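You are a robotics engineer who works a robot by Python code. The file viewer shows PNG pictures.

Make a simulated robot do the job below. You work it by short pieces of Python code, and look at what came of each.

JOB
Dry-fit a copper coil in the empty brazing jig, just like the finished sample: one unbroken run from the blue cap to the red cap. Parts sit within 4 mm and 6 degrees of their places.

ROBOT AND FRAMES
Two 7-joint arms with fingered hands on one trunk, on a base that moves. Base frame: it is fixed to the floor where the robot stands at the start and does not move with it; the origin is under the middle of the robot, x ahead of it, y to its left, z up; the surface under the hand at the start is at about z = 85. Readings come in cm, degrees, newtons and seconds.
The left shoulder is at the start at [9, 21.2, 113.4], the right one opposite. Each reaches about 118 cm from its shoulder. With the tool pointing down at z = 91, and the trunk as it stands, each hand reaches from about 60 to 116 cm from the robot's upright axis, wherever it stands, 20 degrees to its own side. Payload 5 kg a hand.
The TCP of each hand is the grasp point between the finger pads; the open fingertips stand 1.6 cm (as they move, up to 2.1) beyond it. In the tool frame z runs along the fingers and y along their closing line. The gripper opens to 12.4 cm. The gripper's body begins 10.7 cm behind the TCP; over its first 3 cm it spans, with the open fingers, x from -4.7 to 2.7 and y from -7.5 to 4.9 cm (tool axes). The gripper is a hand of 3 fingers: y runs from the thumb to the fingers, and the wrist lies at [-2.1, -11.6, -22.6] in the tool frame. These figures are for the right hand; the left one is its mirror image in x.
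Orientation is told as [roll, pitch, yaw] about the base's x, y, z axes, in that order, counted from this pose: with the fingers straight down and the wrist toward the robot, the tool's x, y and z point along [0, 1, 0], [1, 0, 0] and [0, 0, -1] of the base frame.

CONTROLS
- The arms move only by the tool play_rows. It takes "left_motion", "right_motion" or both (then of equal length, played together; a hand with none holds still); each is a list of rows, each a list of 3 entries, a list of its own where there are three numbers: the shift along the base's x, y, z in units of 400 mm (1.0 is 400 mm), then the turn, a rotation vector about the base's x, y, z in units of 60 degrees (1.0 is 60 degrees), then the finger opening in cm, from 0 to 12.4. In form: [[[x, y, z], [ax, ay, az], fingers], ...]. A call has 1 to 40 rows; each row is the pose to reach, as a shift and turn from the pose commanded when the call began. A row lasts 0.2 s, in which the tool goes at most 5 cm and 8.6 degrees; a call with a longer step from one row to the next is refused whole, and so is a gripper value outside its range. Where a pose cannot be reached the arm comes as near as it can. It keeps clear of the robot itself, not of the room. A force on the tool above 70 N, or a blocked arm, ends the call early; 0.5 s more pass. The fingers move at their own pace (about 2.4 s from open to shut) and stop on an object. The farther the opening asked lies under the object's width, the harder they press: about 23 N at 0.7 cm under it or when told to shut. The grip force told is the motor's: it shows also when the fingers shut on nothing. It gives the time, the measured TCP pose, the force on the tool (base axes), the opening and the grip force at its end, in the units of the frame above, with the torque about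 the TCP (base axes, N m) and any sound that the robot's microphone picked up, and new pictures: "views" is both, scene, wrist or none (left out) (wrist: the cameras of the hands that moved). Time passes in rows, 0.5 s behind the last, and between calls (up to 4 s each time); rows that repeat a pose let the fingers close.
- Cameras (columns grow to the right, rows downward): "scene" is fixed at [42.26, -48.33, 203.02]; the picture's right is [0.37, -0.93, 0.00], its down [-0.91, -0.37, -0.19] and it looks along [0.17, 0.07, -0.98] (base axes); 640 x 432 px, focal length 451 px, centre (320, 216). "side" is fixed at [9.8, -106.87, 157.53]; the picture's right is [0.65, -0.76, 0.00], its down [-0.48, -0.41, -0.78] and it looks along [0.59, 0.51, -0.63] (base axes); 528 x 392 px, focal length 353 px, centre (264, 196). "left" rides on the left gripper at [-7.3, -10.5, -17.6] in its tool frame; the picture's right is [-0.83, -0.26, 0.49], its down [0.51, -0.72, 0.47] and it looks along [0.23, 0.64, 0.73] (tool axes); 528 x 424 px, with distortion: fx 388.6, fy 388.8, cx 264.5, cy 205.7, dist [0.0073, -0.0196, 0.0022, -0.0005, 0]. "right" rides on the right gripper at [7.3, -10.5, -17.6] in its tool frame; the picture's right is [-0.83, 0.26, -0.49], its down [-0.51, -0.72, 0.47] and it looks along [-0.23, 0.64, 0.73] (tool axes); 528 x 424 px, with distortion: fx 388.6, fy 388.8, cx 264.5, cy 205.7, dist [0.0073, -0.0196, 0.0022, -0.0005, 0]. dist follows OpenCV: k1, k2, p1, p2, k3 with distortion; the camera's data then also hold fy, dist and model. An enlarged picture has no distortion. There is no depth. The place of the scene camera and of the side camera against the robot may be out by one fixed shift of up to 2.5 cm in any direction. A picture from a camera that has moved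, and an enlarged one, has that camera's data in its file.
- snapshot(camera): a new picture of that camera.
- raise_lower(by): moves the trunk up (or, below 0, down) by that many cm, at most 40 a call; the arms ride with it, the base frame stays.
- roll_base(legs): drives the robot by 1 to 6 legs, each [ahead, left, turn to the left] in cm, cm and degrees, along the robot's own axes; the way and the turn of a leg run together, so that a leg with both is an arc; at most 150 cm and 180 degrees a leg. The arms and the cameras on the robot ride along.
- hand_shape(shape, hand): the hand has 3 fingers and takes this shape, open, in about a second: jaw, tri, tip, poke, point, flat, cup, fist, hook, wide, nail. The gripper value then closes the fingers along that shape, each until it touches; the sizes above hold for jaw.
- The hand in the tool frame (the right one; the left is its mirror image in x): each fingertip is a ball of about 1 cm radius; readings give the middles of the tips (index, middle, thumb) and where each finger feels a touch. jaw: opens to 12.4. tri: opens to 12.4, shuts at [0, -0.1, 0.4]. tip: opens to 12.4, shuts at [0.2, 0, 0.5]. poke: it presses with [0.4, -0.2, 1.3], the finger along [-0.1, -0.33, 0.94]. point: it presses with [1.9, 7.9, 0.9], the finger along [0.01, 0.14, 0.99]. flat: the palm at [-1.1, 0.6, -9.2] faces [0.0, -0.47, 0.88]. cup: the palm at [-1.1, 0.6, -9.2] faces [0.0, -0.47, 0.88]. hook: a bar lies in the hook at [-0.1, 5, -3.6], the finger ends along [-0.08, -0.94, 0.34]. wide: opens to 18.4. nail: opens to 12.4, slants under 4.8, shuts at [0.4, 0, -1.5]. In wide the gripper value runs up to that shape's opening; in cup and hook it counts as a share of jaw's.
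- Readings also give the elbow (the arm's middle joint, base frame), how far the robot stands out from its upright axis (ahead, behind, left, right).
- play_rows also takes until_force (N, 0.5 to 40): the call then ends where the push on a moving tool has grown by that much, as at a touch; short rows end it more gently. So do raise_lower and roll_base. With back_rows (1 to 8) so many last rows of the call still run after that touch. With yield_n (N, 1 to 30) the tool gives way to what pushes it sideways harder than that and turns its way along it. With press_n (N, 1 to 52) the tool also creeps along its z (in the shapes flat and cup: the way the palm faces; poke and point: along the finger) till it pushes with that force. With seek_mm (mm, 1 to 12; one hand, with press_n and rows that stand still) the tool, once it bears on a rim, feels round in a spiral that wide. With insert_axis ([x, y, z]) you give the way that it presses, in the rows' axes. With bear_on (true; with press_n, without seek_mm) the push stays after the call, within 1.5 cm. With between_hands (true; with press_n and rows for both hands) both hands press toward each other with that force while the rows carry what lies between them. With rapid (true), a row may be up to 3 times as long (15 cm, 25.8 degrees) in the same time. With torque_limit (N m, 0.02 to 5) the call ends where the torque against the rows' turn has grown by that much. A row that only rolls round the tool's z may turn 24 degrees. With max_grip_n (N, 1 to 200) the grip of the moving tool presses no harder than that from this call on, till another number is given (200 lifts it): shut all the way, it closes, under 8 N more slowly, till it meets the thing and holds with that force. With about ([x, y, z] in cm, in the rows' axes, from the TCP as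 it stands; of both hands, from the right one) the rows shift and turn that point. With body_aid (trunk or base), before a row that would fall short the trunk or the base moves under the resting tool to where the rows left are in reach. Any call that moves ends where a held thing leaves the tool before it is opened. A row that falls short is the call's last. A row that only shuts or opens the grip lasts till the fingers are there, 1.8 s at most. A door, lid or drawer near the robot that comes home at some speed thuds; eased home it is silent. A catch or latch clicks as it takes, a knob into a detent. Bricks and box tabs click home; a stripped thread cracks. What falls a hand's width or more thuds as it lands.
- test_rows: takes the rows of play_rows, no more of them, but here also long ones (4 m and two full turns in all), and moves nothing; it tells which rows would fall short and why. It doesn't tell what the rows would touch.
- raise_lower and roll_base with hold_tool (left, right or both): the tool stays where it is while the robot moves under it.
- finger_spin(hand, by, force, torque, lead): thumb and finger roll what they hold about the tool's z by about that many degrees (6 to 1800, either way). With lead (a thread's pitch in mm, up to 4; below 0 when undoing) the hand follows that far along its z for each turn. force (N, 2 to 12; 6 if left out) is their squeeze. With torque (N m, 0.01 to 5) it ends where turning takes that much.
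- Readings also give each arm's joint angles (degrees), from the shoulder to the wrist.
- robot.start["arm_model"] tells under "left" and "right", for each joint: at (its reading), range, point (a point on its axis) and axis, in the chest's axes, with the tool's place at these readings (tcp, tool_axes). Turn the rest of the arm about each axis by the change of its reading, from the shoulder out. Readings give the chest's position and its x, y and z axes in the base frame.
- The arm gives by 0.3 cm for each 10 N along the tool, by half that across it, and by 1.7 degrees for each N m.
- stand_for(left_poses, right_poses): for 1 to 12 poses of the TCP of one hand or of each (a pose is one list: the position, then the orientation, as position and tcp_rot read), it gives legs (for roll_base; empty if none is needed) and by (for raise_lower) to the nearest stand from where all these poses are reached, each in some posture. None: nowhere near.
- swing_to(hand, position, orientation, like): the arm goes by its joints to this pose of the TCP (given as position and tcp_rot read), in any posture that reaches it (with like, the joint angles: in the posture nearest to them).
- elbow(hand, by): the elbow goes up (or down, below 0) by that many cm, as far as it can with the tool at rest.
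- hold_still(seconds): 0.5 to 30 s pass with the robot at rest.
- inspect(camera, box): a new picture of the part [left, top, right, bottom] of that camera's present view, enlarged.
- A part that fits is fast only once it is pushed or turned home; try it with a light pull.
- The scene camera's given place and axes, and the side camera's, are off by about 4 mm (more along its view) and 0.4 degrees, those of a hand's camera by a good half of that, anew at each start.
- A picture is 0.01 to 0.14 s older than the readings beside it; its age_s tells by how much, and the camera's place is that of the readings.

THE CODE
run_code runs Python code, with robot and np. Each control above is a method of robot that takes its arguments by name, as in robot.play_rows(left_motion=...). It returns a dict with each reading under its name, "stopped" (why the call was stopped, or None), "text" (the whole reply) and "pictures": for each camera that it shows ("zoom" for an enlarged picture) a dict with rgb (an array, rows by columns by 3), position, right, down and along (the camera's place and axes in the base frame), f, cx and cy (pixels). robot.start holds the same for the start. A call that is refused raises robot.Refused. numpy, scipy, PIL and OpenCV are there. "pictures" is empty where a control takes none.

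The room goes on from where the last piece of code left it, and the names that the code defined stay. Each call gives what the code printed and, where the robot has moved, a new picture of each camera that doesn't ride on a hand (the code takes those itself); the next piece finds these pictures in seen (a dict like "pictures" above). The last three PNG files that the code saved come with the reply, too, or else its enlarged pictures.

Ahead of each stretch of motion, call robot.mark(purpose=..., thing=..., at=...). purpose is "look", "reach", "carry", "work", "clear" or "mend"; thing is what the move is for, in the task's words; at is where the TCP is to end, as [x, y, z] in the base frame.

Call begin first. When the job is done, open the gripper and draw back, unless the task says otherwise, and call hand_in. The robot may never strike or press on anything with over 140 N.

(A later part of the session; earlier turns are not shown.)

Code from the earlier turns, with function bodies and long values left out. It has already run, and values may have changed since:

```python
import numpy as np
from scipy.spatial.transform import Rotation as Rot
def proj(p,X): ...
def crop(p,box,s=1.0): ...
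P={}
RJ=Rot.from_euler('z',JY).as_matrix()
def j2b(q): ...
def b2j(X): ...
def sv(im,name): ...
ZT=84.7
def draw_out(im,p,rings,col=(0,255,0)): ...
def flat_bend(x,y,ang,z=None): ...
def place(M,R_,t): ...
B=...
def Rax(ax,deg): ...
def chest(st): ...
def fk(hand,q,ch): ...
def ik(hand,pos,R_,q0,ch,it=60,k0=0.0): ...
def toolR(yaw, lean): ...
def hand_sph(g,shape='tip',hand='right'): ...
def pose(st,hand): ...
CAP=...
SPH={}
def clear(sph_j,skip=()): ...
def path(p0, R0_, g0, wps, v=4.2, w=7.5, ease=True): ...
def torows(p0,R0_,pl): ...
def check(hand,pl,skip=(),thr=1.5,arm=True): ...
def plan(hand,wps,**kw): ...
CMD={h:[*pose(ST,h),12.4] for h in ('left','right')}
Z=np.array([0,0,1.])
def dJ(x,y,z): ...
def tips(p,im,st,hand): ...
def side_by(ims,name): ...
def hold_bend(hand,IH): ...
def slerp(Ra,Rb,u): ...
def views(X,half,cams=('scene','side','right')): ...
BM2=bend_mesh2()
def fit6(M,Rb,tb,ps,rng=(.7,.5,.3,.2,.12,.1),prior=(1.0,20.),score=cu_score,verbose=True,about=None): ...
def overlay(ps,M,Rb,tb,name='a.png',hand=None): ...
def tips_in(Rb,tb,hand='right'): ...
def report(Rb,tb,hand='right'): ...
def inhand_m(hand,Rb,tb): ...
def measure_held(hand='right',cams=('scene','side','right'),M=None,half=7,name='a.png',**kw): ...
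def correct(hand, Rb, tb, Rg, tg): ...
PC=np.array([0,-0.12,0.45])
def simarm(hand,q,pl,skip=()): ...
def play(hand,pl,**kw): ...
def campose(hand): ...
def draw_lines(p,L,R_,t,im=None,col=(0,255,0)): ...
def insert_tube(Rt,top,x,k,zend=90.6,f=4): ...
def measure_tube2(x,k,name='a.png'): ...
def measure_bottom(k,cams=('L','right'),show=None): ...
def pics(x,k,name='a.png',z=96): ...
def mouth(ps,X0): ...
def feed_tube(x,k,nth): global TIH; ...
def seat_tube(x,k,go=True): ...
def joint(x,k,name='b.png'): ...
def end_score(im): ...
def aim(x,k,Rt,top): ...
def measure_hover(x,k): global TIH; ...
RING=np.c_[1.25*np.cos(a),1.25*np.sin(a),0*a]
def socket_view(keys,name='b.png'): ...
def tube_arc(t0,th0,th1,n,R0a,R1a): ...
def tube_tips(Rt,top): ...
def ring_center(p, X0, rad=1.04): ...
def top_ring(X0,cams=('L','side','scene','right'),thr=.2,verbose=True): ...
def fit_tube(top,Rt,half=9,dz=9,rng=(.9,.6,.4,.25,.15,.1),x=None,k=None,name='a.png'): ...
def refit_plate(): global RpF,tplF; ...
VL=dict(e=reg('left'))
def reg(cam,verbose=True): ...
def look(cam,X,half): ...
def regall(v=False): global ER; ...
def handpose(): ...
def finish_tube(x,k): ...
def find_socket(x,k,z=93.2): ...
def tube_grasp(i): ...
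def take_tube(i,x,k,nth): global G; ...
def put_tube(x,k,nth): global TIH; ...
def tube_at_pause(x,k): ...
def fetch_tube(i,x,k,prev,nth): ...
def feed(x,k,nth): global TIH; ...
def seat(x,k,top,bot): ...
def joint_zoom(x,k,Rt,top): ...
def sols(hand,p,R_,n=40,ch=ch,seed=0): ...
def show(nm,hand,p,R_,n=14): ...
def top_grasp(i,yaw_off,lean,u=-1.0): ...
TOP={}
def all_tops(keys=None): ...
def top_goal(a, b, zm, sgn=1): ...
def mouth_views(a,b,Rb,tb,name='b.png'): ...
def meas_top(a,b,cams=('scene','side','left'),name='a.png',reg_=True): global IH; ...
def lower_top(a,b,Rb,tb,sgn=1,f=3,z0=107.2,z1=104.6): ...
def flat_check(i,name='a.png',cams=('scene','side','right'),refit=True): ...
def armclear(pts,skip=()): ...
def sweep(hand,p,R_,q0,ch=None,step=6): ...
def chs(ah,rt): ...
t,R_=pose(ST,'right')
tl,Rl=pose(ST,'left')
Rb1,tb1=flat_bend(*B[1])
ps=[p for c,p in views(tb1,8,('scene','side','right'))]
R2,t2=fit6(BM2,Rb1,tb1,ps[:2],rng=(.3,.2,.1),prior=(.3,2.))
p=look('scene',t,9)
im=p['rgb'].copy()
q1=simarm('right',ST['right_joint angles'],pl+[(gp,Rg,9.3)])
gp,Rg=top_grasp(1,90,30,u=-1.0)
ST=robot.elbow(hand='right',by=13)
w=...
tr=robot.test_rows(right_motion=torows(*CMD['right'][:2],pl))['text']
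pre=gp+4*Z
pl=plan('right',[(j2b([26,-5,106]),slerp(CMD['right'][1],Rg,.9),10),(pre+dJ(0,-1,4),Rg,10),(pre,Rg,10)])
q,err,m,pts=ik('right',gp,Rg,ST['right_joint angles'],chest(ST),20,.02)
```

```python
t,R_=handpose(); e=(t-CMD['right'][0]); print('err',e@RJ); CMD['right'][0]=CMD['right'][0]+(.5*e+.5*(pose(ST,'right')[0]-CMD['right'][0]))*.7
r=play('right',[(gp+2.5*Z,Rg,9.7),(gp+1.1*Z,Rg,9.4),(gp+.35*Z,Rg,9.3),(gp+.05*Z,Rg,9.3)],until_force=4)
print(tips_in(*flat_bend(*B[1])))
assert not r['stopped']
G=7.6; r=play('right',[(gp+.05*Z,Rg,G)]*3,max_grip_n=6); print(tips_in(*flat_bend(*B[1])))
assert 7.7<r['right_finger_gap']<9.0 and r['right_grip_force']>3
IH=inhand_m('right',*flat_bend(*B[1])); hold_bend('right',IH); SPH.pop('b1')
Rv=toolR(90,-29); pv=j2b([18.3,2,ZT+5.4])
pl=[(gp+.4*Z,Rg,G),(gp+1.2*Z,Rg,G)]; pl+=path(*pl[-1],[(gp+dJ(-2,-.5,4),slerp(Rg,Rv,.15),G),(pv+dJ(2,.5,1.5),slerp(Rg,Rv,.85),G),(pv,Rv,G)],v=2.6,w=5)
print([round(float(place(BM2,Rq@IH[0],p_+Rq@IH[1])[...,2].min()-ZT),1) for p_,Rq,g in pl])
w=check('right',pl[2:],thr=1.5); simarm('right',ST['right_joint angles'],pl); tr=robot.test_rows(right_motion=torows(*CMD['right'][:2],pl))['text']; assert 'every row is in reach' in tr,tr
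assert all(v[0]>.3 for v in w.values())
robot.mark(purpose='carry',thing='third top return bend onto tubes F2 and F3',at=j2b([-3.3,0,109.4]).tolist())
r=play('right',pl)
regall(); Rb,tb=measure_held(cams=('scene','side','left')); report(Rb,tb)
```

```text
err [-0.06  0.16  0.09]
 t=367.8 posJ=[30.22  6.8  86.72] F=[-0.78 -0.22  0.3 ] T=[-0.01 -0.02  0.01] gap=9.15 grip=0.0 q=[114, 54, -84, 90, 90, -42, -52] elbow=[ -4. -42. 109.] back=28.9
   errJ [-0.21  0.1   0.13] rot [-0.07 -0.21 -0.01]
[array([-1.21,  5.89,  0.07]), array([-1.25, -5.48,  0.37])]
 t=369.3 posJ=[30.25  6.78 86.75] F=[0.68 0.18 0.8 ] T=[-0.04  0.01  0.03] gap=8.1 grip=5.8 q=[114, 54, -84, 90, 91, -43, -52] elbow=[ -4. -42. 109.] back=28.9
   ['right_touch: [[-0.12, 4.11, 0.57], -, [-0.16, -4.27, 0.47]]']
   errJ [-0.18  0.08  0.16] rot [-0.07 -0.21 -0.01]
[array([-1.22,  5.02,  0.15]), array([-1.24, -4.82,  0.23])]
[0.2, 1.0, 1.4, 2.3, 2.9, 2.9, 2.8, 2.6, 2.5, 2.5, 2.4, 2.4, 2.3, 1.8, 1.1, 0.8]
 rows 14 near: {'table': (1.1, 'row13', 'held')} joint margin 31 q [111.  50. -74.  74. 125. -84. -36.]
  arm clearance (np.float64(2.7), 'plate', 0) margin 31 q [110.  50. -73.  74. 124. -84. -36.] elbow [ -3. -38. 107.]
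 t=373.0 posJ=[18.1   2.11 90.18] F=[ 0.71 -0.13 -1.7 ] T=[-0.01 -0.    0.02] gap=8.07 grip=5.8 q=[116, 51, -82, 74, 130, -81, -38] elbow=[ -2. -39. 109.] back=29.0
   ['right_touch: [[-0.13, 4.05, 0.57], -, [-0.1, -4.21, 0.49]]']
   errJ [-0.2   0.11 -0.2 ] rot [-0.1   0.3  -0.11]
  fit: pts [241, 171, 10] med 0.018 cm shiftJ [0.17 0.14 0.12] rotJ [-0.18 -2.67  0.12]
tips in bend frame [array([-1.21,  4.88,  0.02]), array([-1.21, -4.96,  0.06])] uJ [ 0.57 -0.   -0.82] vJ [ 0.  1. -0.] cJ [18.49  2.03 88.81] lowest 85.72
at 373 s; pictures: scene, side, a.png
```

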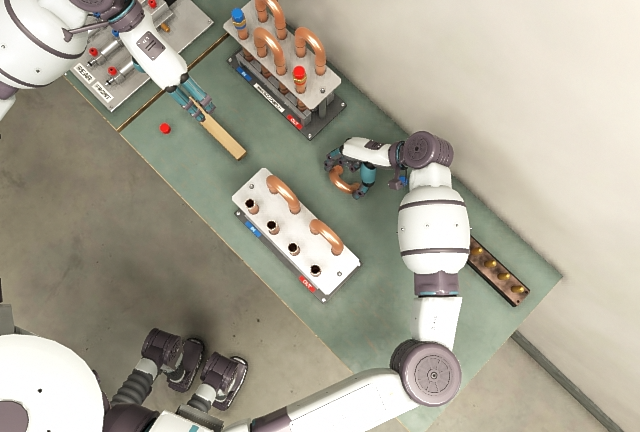

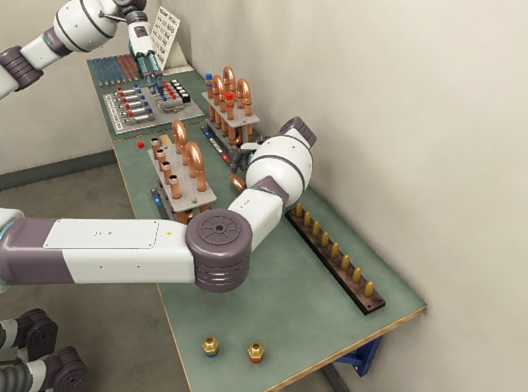

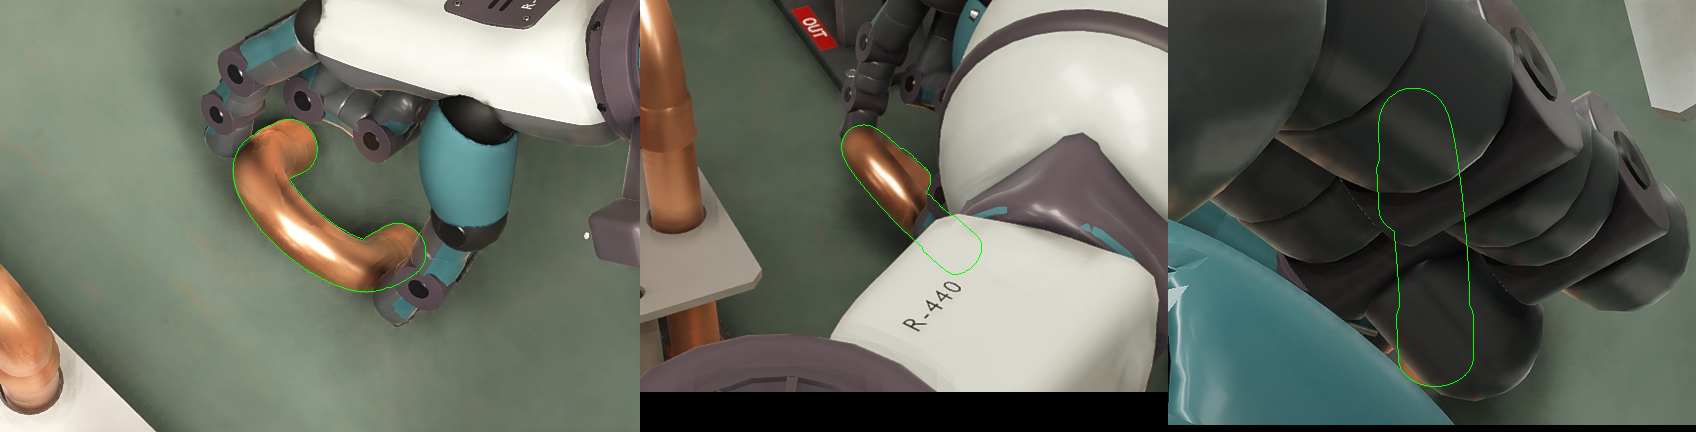

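```python
IH=inhand_m('right',Rb,tb); t,R_,_=CMD['right']
robot.mark(purpose='work',thing='tip the third top return bend upright on the bench',at=j2b([20.9,2,ZT+4.5]).tolist())
r=play('right',[(t-dz*Z,R_,G) for dz in (.3,.55,.7,.82,.94,1.06)],until_force=1.8)
t1,R1,_=CMD['right']; print('went down',(t-t1)[2])
th0=np.degrees(np.arcsin(-Rb[2,0])); pin0=t1+R1@PC
def arc(th): a=np.radians(th); return dJ(-4.11*np.cos(a)+1.28*np.sin(a),0,4.11*np.sin(a)+1.28*np.cos(a))
if r['stopped']:
    pl=[]
    for s in np.linspace(0,1,8)[1:]:
        Rq=toolR(90,-29+14*s); pin=pin0+arc(th0+(90-th0)*s)-arc(th0)-.06*Z; pl.append((pin-Rq@PC,Rq,G))
    r=play('right',pl,until_force=8)
    t,R_=campose('right'); pin=t+R_@PC
    R0b=np.c_[-Z,RJ[:,1],np.cross(-Z,RJ[:,1])]; ps=[p for c,p in views(pin-Z,6,('scene','side','right'))]
    Rb,tb=fit6(BM2,R0b,pin-1.2*Z,ps[:2],rng=(.7,.5,.3,.2,.1),prior=(.5,20.)); overlay(ps,BM2,Rb,tb); report(Rb,tb)
```

```text
t=374.8 posJ=[18.11  1.99 89.49] F=[-0.25  0.33  0.6 ] T=[-0.03  0.03 -0.01] gap=8.0 grip=6.1 q=[116, 50, -82, 74, 130, -81, -38] elbow=[ -2. -39. 108.] back=29.0
   ['right_touch: [[-0.1, 4.1, 0.65], -, [-0.05, -4.18, 0.56]]', "stopped in row 6 (right hand): the force on the tool changed by as much as was asked; the commanded pose now lies on the row's line, as far along as the tool got"]
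   errJ [-0.19 -0.01  0.17] rot [-0.1   0.3  -0.11]
went down 0.8892872220556427
 t=376.6 posJ=[20.86  1.92 89.53] F=[-0.22  0.01 -1.2 ] T=[-0.02 -0.02  0.03] gap=8.0 grip=6.1 q=[117, 53, -81, 79, 120, -73, -41] elbow=[ -3. -40. 109.] back=29.0
   ['right_touch: [[-0.13, 3.99, 0.58], -, [-0.16, -4.17, 0.45]]']
   errJ [ 0.09 -0.08  0.05] rot [-0.1   0.3  -0.01]
  fit: pts [77, 44] med 0.042 cm shiftJ [-0.14 -0.91  0.81] rotJ [-13.9   -8.9    9.54]
tips in bend frame [array([-1.44,  5.36,  1.5 ]), array([ 0.71, -4.18, -0.25])] uJ [ 0.17 -0.23 -0.96] vJ [-0.14  0.96 -0.25] cJ [20.34  1.05 88.83] lowest 84.88
at 377 s; pictures: scene, side, a.png
```

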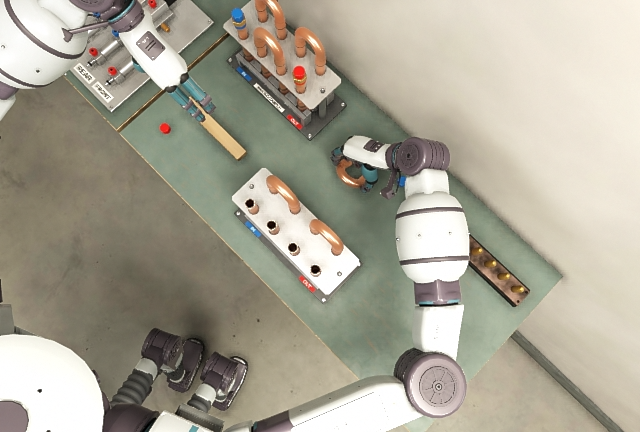

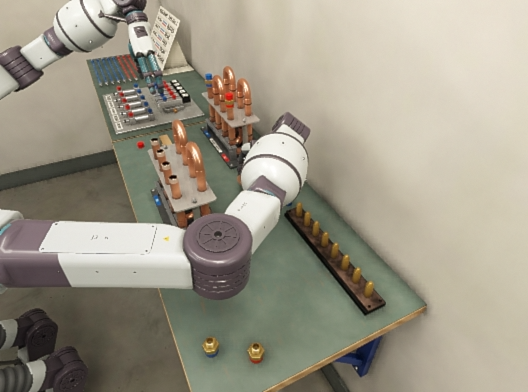

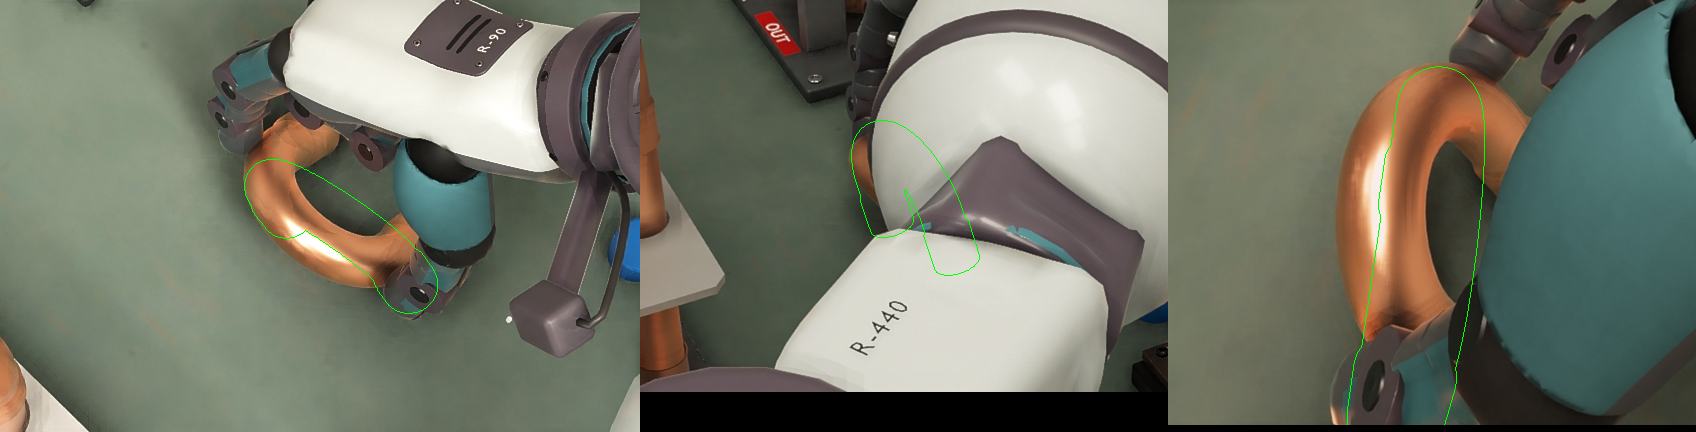

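```python
regall(); t,R_=campose('right'); Rn,tn=R_@IH[0],t+R_@IH[1]; ps=[p for c,p in views(tn,6,('scene','right'))]
Rb,tb=fit6(BM2,Rn,tn,ps,rng=(.5,.3,.2,.1),prior=(.15,10.)); overlay(ps,BM2,Rb,tb); report(Rb,tb); print('theta',np.degrees(np.arcsin(-Rb[2,0])))
for k_ in range(8): CAP['peg%d'%k_]=(tuple(b2j(P['t%d'%k_])*[1,1,0]+[0,0,86]),tuple(b2j(P['t%d'%k_])*[1,1,0]+[0,0,91]),1.0)
print(CAP['peg0'])
for X_,Y_,ln in ((16,2,-45),(15,2,-52),(14,2,-58),(14,4,-62)):
    p_=j2b([X_,Y_,89.5]); Rq=toolR(90,ln); q,err,m,pts=ik('right',p_,Rq,ST['right_joint angles'],chest(ST),30,.02); s_=hand_sph(8,'tip'); W=np.c_[b2j(s_[:,:3]@Rq.T+p_),s_[:,3]]
    print(X_,ln,np.round(q),round(err,2),armclear(pts),np.round(b2j(pts[3])),np.round(b2j(pts[5])),sorted((round(float(d.min()),1),n) for n,d in clear(W).items())[:3])
```

```text
fit: pts [242, 142] med 0.015 cm shiftJ [ 0.07 -0.13 -0.11] rotJ [0.05 0.31 0.71]
tips in bend frame [array([-0.91,  4.92,  0.23]), array([-1.02, -5.01,  0.21])] uJ [ 0.75  0.01 -0.66] vJ [-0.01  1.   -0.  ] cJ [21.38  1.86 88.31] lowest 85.46
theta 41.51872147733865
((np.float64(28.953309224584846), np.float64(-16.467296091701304), np.float64(86.0)), (np.float64(28.953309224584846), np.float64(-16.467296091701304), np.float64(91.0)), 1.0)
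16 -45 [110.  47. -78.  67. 136. -90. -33.] 0.0 (4.7, 'plate') [ -2. -36. 106.] [ 33. -10. 104.] [(-0.8, 'wall'), (3.2, 'table'), (6.6, 'peg0')]
15 -52 [109.  46. -77.  65. 140. -93. -30.] 0.0 (4.2, 'peg0') [ -2. -36. 105.] [ 34. -10. 102.] [(-1.4, 'wall'), (3.3, 'table'), (5.0, 'peg0')]
14 -58 [107.  45. -77.  63. 143. -96. -28.] 0.0 (2.6, 'peg0') [ -2. -35. 104.] [ 34. -10. 100.] [(-1.6, 'wall'), (3.3, 'table'), (3.5, 'peg0')]
14 -62 [106.  42. -76.  60. 145. -97. -26.] 0.0 (1.3, 'peg0') [ -1. -33. 103.] [35. -8. 98.] [(-2.2, 'wall'), (3.2, 'table'), (4.1, 'peg0')]
at 377 s; pictures: a.png
```

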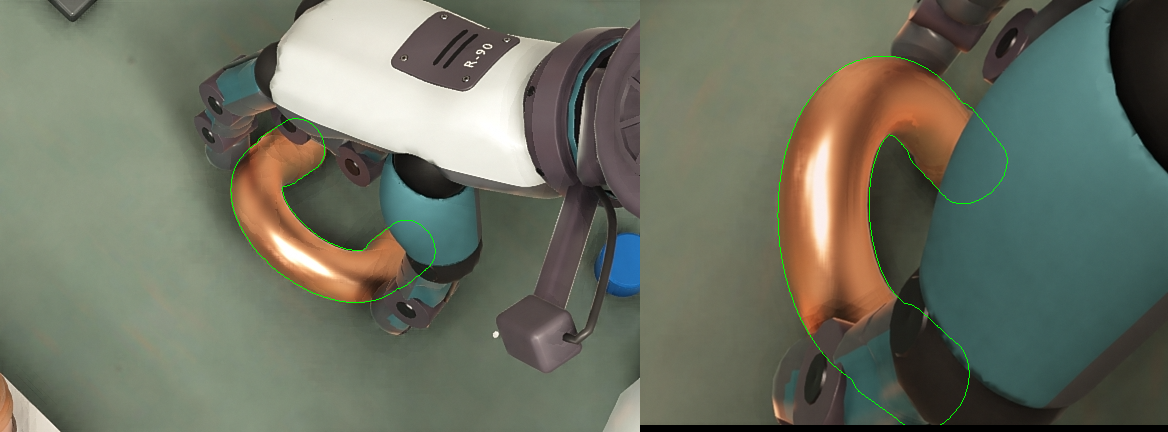

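```python
t,R_=campose('right'); IH=(R_.T@Rb,R_.T@(tb-t)); hold_bend('right',IH); print('pinch in tool',R_.T@(tb-1.0*Rb[:,0]-t))
Rv=toolR(90,-53); pv=j2b([11.4,3,90]); low=place(BM2,Rv@IH[0],pv+Rv@IH[1])[...,2].min()-ZT; pv=pv+(.6-low)*Z
tc,Rc,_=CMD['right']
pl=plan('right',[((tc+pv)/2+.7*Z,slerp(Rc,Rv,.5),G),(pv,Rv,G)],v=2.4,w=5)
print([round(float(place(BM2,Rq@IH[0],p_+Rq@IH[1])[...,2].min()-ZT),1) for p_,Rq,g in pl])
w=check('right',pl,thr=2.5); simarm('right',ST['right_joint angles'],pl); tr=robot.test_rows(right_motion=torows(tc,Rc,pl))['text']; assert 'every row is in reach' in tr,tr
assert all(v[0]>.3 for v in w.values())
r=play('right',pl)
r=play('right',[(pv+dJ(dx,0,-dz),Rv,G) for dx,dz in ((0,.3),(.05,.5),(.25,.65),(.5,.78),(.7,.9),(.8,1.02),(.8,1.14),(.8,1.26))],until_force=3.5)
VL['e']=reg('left',False); t,R_=campose('right'); pin=t+R_@PC; R0b=np.c_[-Z,RJ[:,1],np.cross(-Z,RJ[:,1])]; ps=[p for c,p in views(pin-Z,6,('scene','side','left'))]
Rb,tb=fit6(BM2,R0b,pin-1.0*Z,ps,rng=(.5,.3,.2,.1),prior=(.2,6.)); overlay(ps,BM2,Rb,tb); report(Rb,tb)
```

```text
pinch in tool [-0.21 -0.22  0.65]
[0.4, 0.4, 0.6, 0.7, 0.8, 0.8, 0.7, 0.6, 0.6, 0.6]
 rows 10 near: {'table': (0.6, 'row9', 'held'), 'wall': (1.9, 'row7', 'hand13')} joint margin 24 q [105.  48. -73.  73. 139. -91. -25.]
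  arm clearance (np.float64(3.4), 'plate', 9) margin 24 q [105.  48. -73.  73. 139. -91. -25.] elbow [ -3. -38. 103.]
 t=379.0 posJ=[11.53  2.7  90.2 ] F=[-0.09 -0.8  -1.7 ] T=[-0.    0.01  0.01] gap=7.91 grip=5.9 q=[111, 49, -82, 73, 144, -89, -28] elbow=[ -2. -38. 106.] back=29.0
   ['right_touch: [[-0.04, 4.04, 0.59], -, [-0.11, -4.16, 0.36]]']
   errJ [ 0.13 -0.3  -0.02] rot [-0.1   0.3  -0.11]
 t=380.8 posJ=[12.13  2.93 89.49] F=[-0.07 -0.35  0.8 ] T=[0.01 0.05 0.03] gap=7.88 grip=6.2 q=[110, 48, -82, 71, 144, -89, -29] elbow=[ -2. -37. 105.] back=29.0
   ['right_touch: [[-0.09, 4.09, 0.57], -, [-0.07, -4.37, 0.37]]', "stopped in row 7 (right hand): the force on the tool changed by as much as was asked; the commanded pose now lies on the row's line, as far along as the tool got"]
   errJ [-0.07 -0.07  0.53] rot [-0.1   0.3  -0.01]
  fit: pts [241, 239, 69] med 0.028 cm shiftJ [ 0.    0.01 -0.17] rotJ [ 1.05 -4.81 -0.6 ]
tips in bend frame [array([-1.09,  4.93,  0.17]), array([-1.42, -4.93,  0.33])] uJ [ 0.08  0.02 -1.  ] vJ [0.01 1.   0.02] cJ [11.63  2.8  87.99] lowest 84.94
at 381 s; pictures: scene, side, a.png
```

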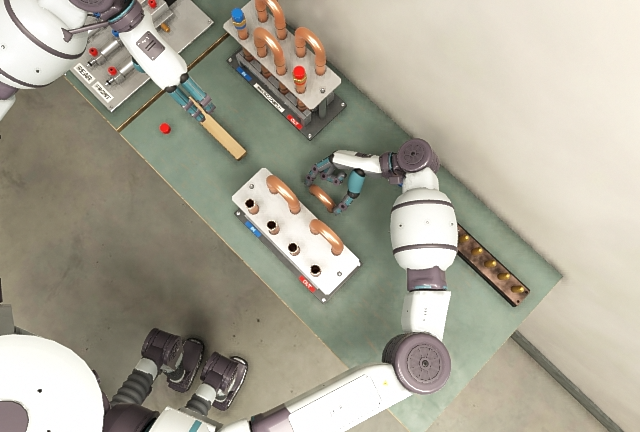

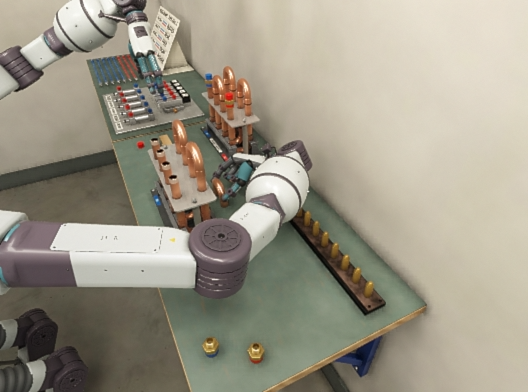

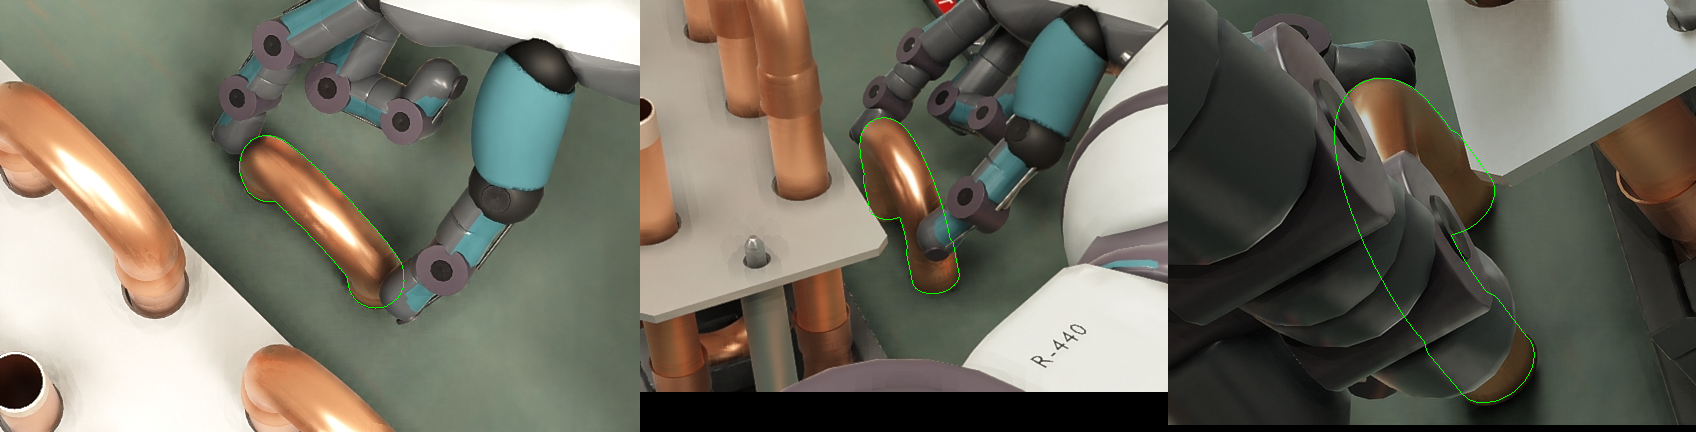

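```python
tc,Rc,_=CMD['right']; PCt=np.array([-.1,-.15,.55]); pin0=tc+Rc@PCt
pl=[(tc+dJ(.2,0,-.13),Rc,G)]
for s in (.08,.2,.35,.5,.65,.8,.92,1.0):
    Rq=toolR(90,-53+37*s); pl.append((pin0+dJ(.3,0,-.2)-Rq@PCt,Rq,G))
w=check('right',pl,thr=2.5,skip=('table',)); simarm('right',ST['right_joint angles'],pl); tr=robot.test_rows(right_motion=torows(tc,Rc,pl))['text']; assert 'every row is in reach' in tr,tr
assert all(v[0]>.5 for v in w.values())
r=play('right',pl,until_force=9)
VL['e']=reg('left',False); t,R_=campose('right'); pin=t+R_@PC; ps=[p for c,p in views(pin-Z,6,('scene','side','left'))]
Rb,tb=fit6(BM2,R0b,pin-1.0*Z,ps,rng=(.5,.3,.2,.1),prior=(.2,6.)); overlay(ps,BM2,Rb,tb); report(Rb,tb)
```

```text
rows 9 near: {'wall': (1.1, 'row0', 'hand13')} joint margin 21 q [110.  58. -75.  95. 115. -70. -30.]
  arm clearance (np.float64(3.7), 'plate', 0) margin 21 q [110.  58. -75.  95. 115. -70. -30.] elbow [ -5. -45. 107.]
 t=383.0 posJ=[12.03  2.96 89.45] F=[0.4  1.36 2.4 ] T=[-0.01 -0.02 -0.03] gap=7.87 grip=6.3 q=[116, 59, -82, 95, 118, -68, -31] elbow=[ -5. -45. 109.] back=29.0
   ['right_touch: [[-0.01, 4.11, 0.62], -, [-0.16, -4.3, 0.47]]']
   errJ [ 0.01 -0.04  0.15] rot [ 0.    0.   -0.21]
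  fit: pts [224, 144, 81] med 0.027 cm shiftJ [ 0.05  0.1  -0.22] rotJ [-0.35 -0.6  -0.51]
tips in bend frame [array([-1.17,  4.92, -0.13]), array([-1.17, -5.  , -0.04])] uJ [ 0.01 -0.01 -1.  ] vJ [ 0.01  1.   -0.01] cJ [12.    2.91 87.86] lowest 84.93
at 383 s; pictures: scene, side, a.png
```

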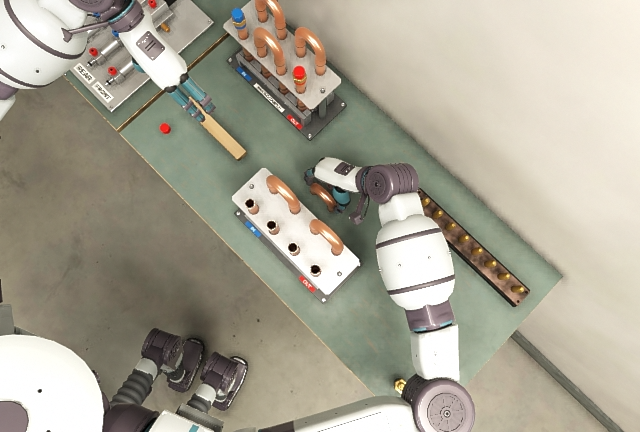

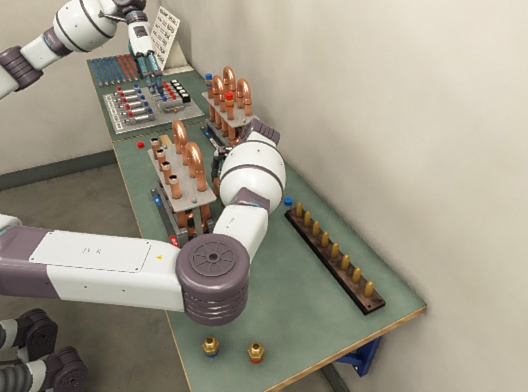

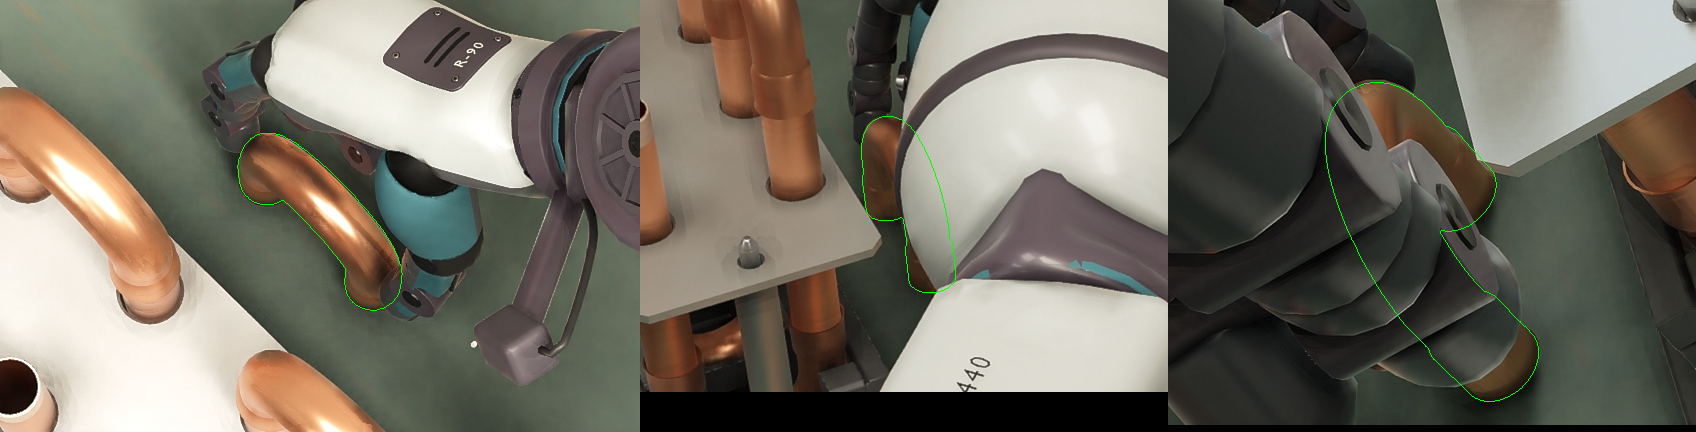

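```python
IH=(R_.T@Rb,R_.T@(tb-t)); hold_bend('right',IH)
Rg_,tg_=top_goal((-3.3,1),(-3.3,2),107.9); ph,Rh=correct('right',Rb,tb,Rg_,tg_); print(b2j(ph),Rh[:,2]@RJ)
tc,Rc,_=CMD['right']
pl=[(tc+.5*Z,Rc,G),(tc+1.6*Z,Rc,G)]
pl+=path(*pl[-1],[(j2b([11.5,1.5,108]),Rh,G),(j2b([9,.3,119]),Rh,G),(j2b([-1.5,0,119.5]),Rh,G),(ph+3.5*Z,Rh,G)],v=2.9,ease=False)+[(ph+1.6*Z,Rh,G),(ph+.5*Z,Rh,G),(ph,Rh,G)]
w=check('right',pl[2:],thr=2.0); simarm('right',ST['right_joint angles'],pl); tr=robot.test_rows(right_motion=torows(tc,Rc,pl))['text']; assert 'every row is in reach' in tr,tr
assert all(v[0]>.7 for v in w.values())
check('right',[(ph-2.8*Z,Rh,8.0)],thr=2.5)
robot.mark(purpose='carry',thing='third top return bend onto tubes F2 and F3',at=(ph-2.8*Z).tolist())
r=play('right',pl)
Rb,tb=meas_top((-3.3,1),(-3.3,2))
```

```text
[ -3.3    0.09 112.23] [-0.29  0.01 -0.96]
 rows 18 near: {'T-3.3_1': (0.7, 'row17', 'held'), 'T-3.3_2': (0.7, 'row17', 'held')} joint margin 26 q [124.  65. -63. 115. 124. -80.  -6.]
  arm clearance (np.float64(4.9), 'top2', 0) margin 26 q [123.  65. -63. 115. 124. -80.  -6.] elbow [ -9. -50. 114.]
Traceback (most recent call last):
  File "code169", line 7, in <module>
    assert all(v[0]>.7 for v in w.values())
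           ~~~^^^^^^^^^^^^^^^^^^^^^^^^^^^^^
AssertionError
at 383 s; pictures: scene, side
```

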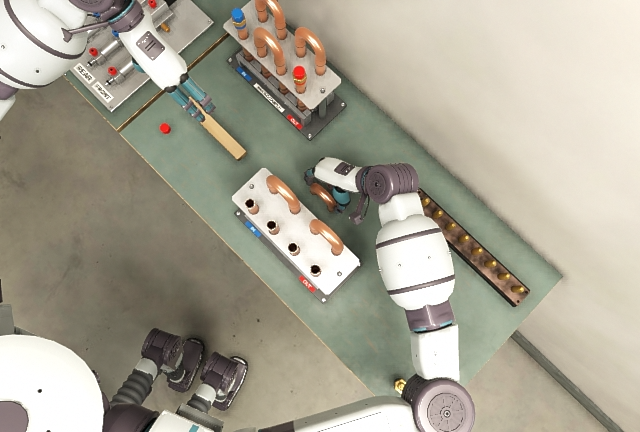

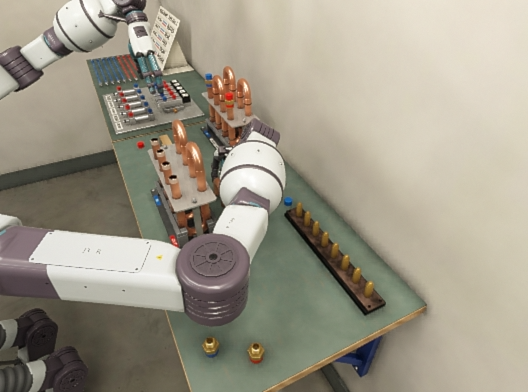

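```python
check('right',[(ph-2.8*Z,Rh,8.0)],thr=2.5)
robot.mark(purpose='carry',thing='third top return bend onto tubes F2 and F3',at=(ph-2.8*Z).tolist())
r=play('right',pl)
Rb,tb=meas_top((-3.3,1),(-3.3,2))
```

```text
rows 1 near: {'T-3.3_1': (-2.1, 'row0', 'held'), 'T-3.3_2': (-2.0, 'row0', 'held'), 'top1': (1.2, 'row0', 'hand18')} joint margin 27 q [129.  68. -74. 117. 125. -74.  -9.]
 t=387.5 posJ=[ -3.13   0.03 112.33] F=[ 0.33  0.25 -0.8 ] T=[0.01 0.   0.03] gap=7.84 grip=6.4 q=[134, 67, -75, 115, 127, -76, -8] elbow=[-10. -50. 117.] back=29.1
   ['right_touch: [[-0.03, 4.09, 0.53], -, [-0.08, -4.27, 0.44]]']
   errJ [ 0.17 -0.07  0.1 ] rot [-0.05  0.11  0.07]
  fit: pts [155, 79] med 0.021 cm shiftJ [ 0.01 -0.25  0.17] rotJ [-3.91 -3.93 -0.11]
  mouth [ -2.97   3.02 107.64] tube [ -3.26   3.31 106.66]
  mouth [ -3.12  -3.56 108.08] tube [ -3.42  -3.28 106.66]
  u [ 0.07 -0.07 -1.  ] tips [array([-1.41,  5.06, -0.02]), array([-0.75, -4.84,  0.07])]
at 387 s; pictures: scene, side, a.png
```

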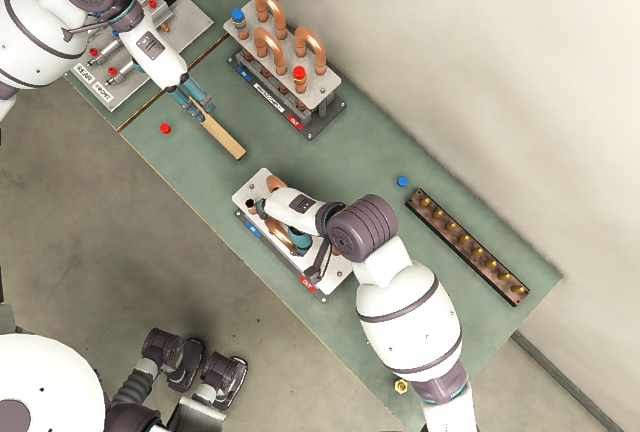

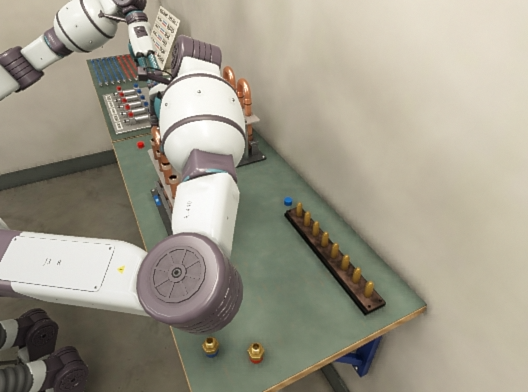

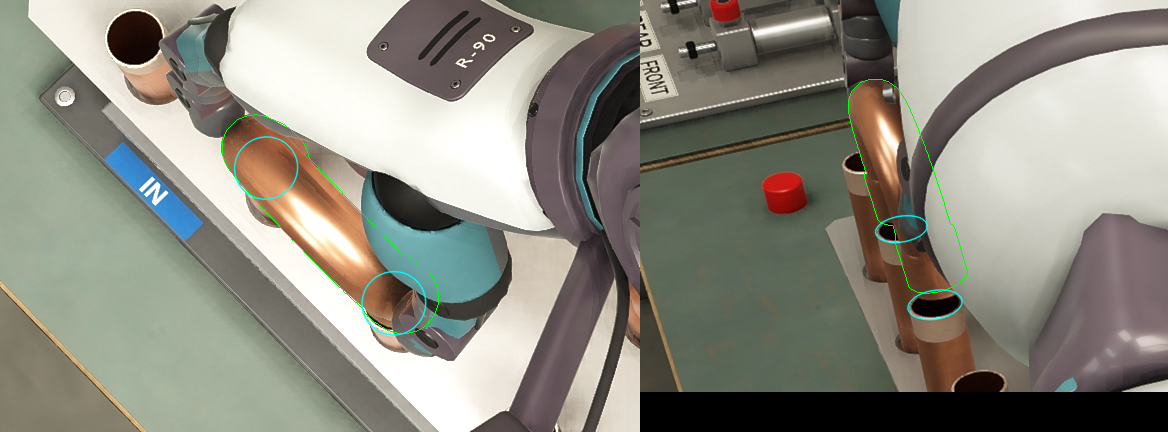

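```python
pL=robot.snapshot(camera='left')['pictures']['left']; pR=robot.snapshot(camera='right')['pictures']['right']
print(proj(pL,np.array([tb,TOP[(-3.3,1)],TOP[(-3.3,2)]])))
VL['e']=reg('left',True); ER=reg('right',True)
side_by([pL['rgb'],pR['rgb']],'a.png')
```

```text
[[252.47  -9.72]
 [275.92  33.53]
 [266.05   7.28]]
  reg left {'jBI': 0.1, 'jFO': 0.3, 'jIN': 0.5, 'jOUT': 0.5} e [-0.12 -0.02  0.01] [-0.02  0.07 -0.08]
  reg right {'jFI': 9.1, 'jIN': 0.3} e [ 0.   -0.02 -0.01] [-0.03 -0.   -0.02]
at 387 s; pictures: a.png
```

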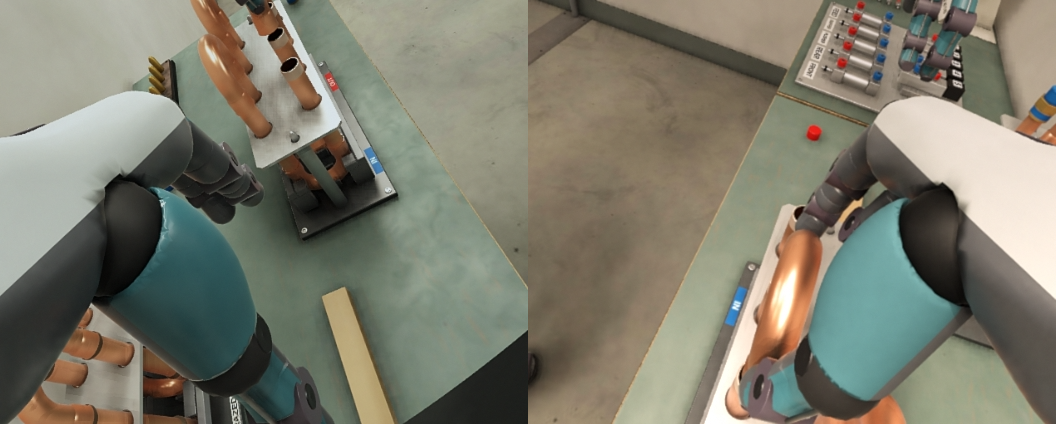

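```python
IH_st=(Rh.T@Rg_,Rh.T@(tg_-ph))
def meas3(name='a.png',prior=(.3,1.5),IH_=None):
    global IH
    IH_=IH_ or IH; VL['e']=reg('left',False); t,R_=campose('right'); Rn,tn=R_@IH_[0],t+R_@IH_[1]; a,b=(-3.3,1),(-3.3,2)
    ps=[look('scene',tn-.6*Z,5.2),look('side',tn-1.5*Z,5),look('left',TOP[a]+.5*Z,2.6)]
    Rb,tb=fit6(BM2,Rn,tn,ps,rng=(.3,.2,.12,.1),prior=prior); ims=[]; IH=(R_.T@Rb,R_.T@(tb-t))
    for p in ps:
        im=p['rgb'].copy(); draw_out(im,p,place(BM2,Rb,tb))
        for key in (a,b): draw_lines(p,[RING*1.11/np.linalg.norm(RING[0])],RJ,TOP[key],im,(0,255,255))
        ims.append(im)
    side_by(ims,name); side_by([p['rgb'] for p in ps],'b.png')
    for key,v in ((a,3.3),(b,-3.3)): print('  mouth',b2j(tb+Rb@[2.9,v,0]),'by grip',b2j(tn+Rn@[2.9,v,0]),'tube',b2j(TOP[key]))
    print('  u',Rb[:,0]@RJ,'tips',[Rb.T@(t+R_@np.array(ST['right_fingertips'][k])-tb) for k in (0,2)]); return Rb,tb
Rb,tb=meas3(IH_=IH_st)
```

```text
fit: pts [157, 73, 35] med 0.020 cm shiftJ [-0.04 -0.16 -0.06] rotJ [-4.09 -4.06  0.06]
  mouth [ -2.95   3.02 107.62] by grip [ -3.12   3.4  107.9 ] tube [ -3.26   3.31 106.66]
  mouth [ -3.11  -3.56 108.08] by grip [ -3.26  -3.2  107.9 ] tube [ -3.42  -3.28 106.66]
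  u [ 0.07 -0.07 -1.  ] tips [array([-1.44,  5.04, -0.02]), array([-0.74, -4.86,  0.07])]
at 387 s; pictures: a.png, b.png
```

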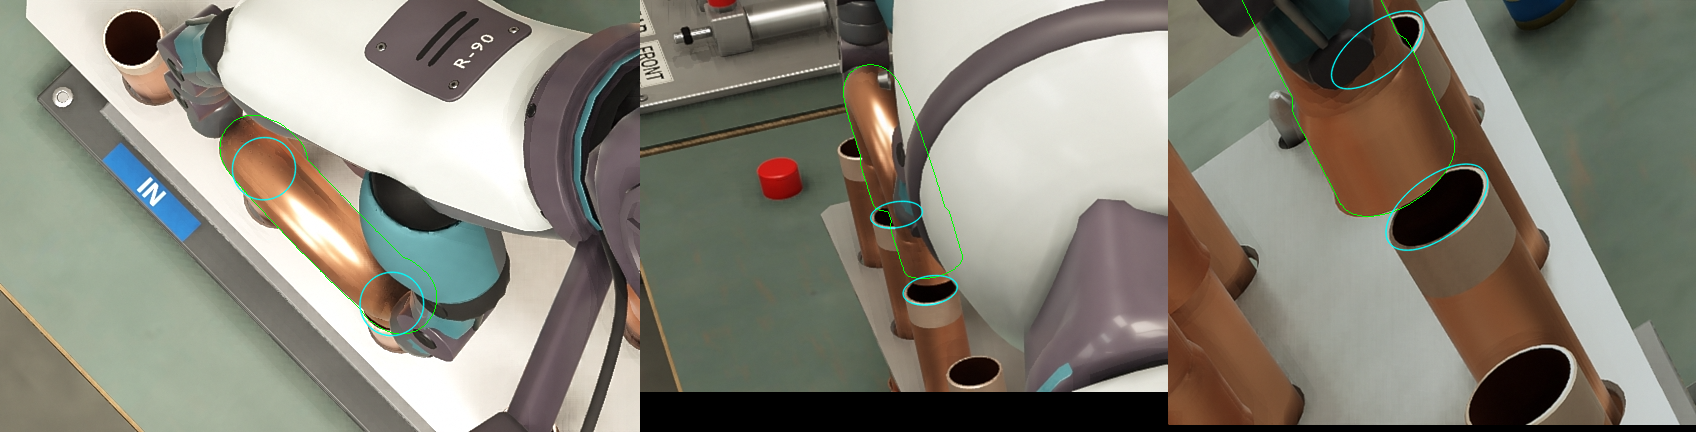

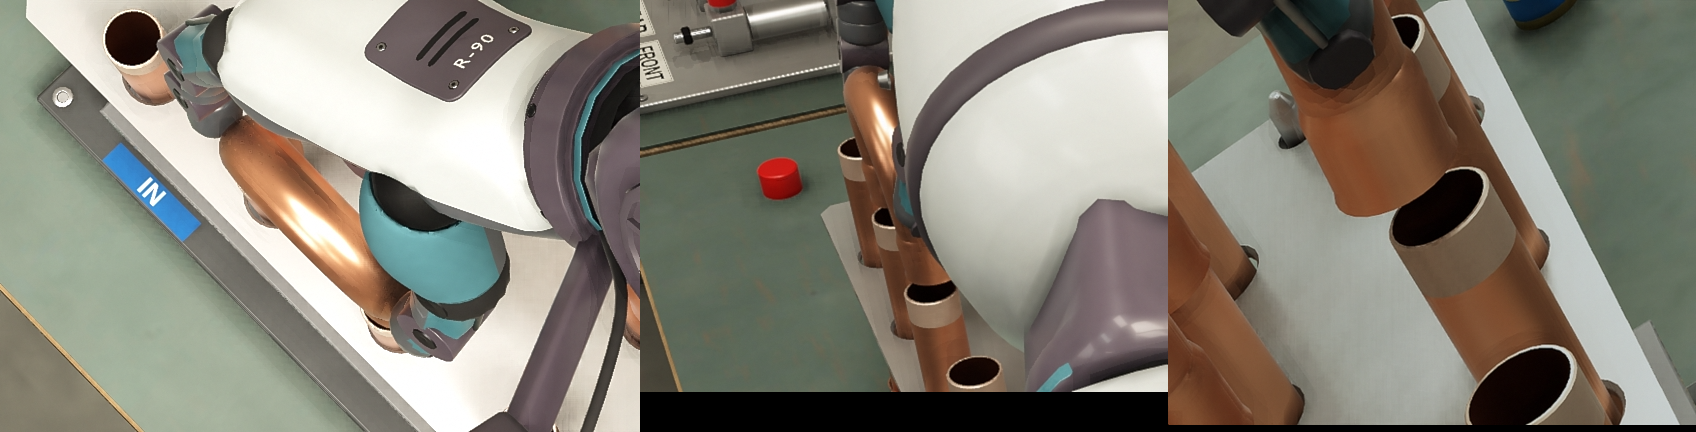

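```python
BM3=BM2.copy()
for i_,v_ in ((0,-3.3),(-1,3.3)):
    c_=np.array([2.9,v_,0]); BM3[i_]=c_+(BM2[i_]-c_)*1.285/1.22
t,R_=campose('right'); Rn,tn=R_@IH_st[0],t+R_@IH_st[1]; a,b=(-3.3,1),(-3.3,2)
ps=[look('scene',tn-.6*Z,5.2),look('side',tn-1.5*Z,5),look('left',TOP[a]+.5*Z,2.6)]
def fit_level(Rn,tn,ps):
    # in-plane tilt held at what the grip says
    R1,t1=Rn.copy(),tn.copy()
    for rg_ in ((.3,.2),(.15,),(.12,),(.1,),(.1,)):
        R2,t1=fit6(BM3,R1,t1,ps,rng=rg_,prior=(.3,.25),verbose=False)
        dv=Rot.from_matrix(R2@R1.T).as_rotvec(); dv=dv-R1[:,2]*(dv@R1[:,2]); R1=Rot.from_rotvec(dv).as_matrix()@R1
    return R1,t1
R1=Rax(RJ[:,1],-3.5)@Rn; RB_,tB_=fit_level(R1,tn,ps); RA_,tA_=fit6(BM3,Rb,tb,ps,rng=(.2,.12,.1),prior=(.3,3))
for nm,(R1,t1) in (('A',(RA_,tA_)),('B',(RB_,tB_))): print(nm,b2j(t1+R1@[2.9,3.3,0]),b2j(t1+R1@[2.9,-3.3,0]),R1[:,0]@RJ)
def mouth_ring(v): a_=np.linspace(0,2*np.pi,49); return np.c_[np.full(49,2.9),v+1.285*np.cos(a_),1.285*np.sin(a_)]
rows_=[]
for c,X_,h in (('side',TOP[a]+.8*Z,1),('side',TOP[b]+.8*Z,1),('scene',TOP[b]+.8*Z,1),('right',TOP[b]+.8*Z,2.2)):
    p=look(c,X_,h); q_=p if c=='right' else crop(p,[*(proj(p,X_)[0]-[70,60]),*(proj(p,X_)[0]+[70,60])],3.5)
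    im=q_['rgb'].copy()
    for (R1,t1),col in (((RA_,tA_),(0,255,0)),((RB_,tB_),(0,0,255))): draw_lines(q_,[mouth_ring(3.3),mouth_ring(-3.3)],R1,t1,im,col)
    for key in (a,b): draw_lines(q_,[RING*1.11/np.linalg.norm(RING[0])],RJ,TOP[key],im,(0,255,255))
    rows_.append((q_['rgb'],im))
side_by([x[0] for x in rows_[:3]],'a.png'); side_by([x[1] for x in rows_[:3]],'b.png'); side_by(list(rows_[3]),'c.png')
```

```text
fit: pts [136, 68, 35] med 0.018 cm shiftJ [ 0.01  0.01 -0.01] rotJ [ 1.83 -0.16  0.34]
A [ -2.95   3.13 107.71] [ -3.07  -3.46 107.96] [ 0.07 -0.04 -1.  ]
B [ -2.96   3.25 107.82] [ -3.05  -3.35 107.82] [ 0.07 -0.   -1.  ]
at 387 s; pictures: a.png, b.png, c.png
```

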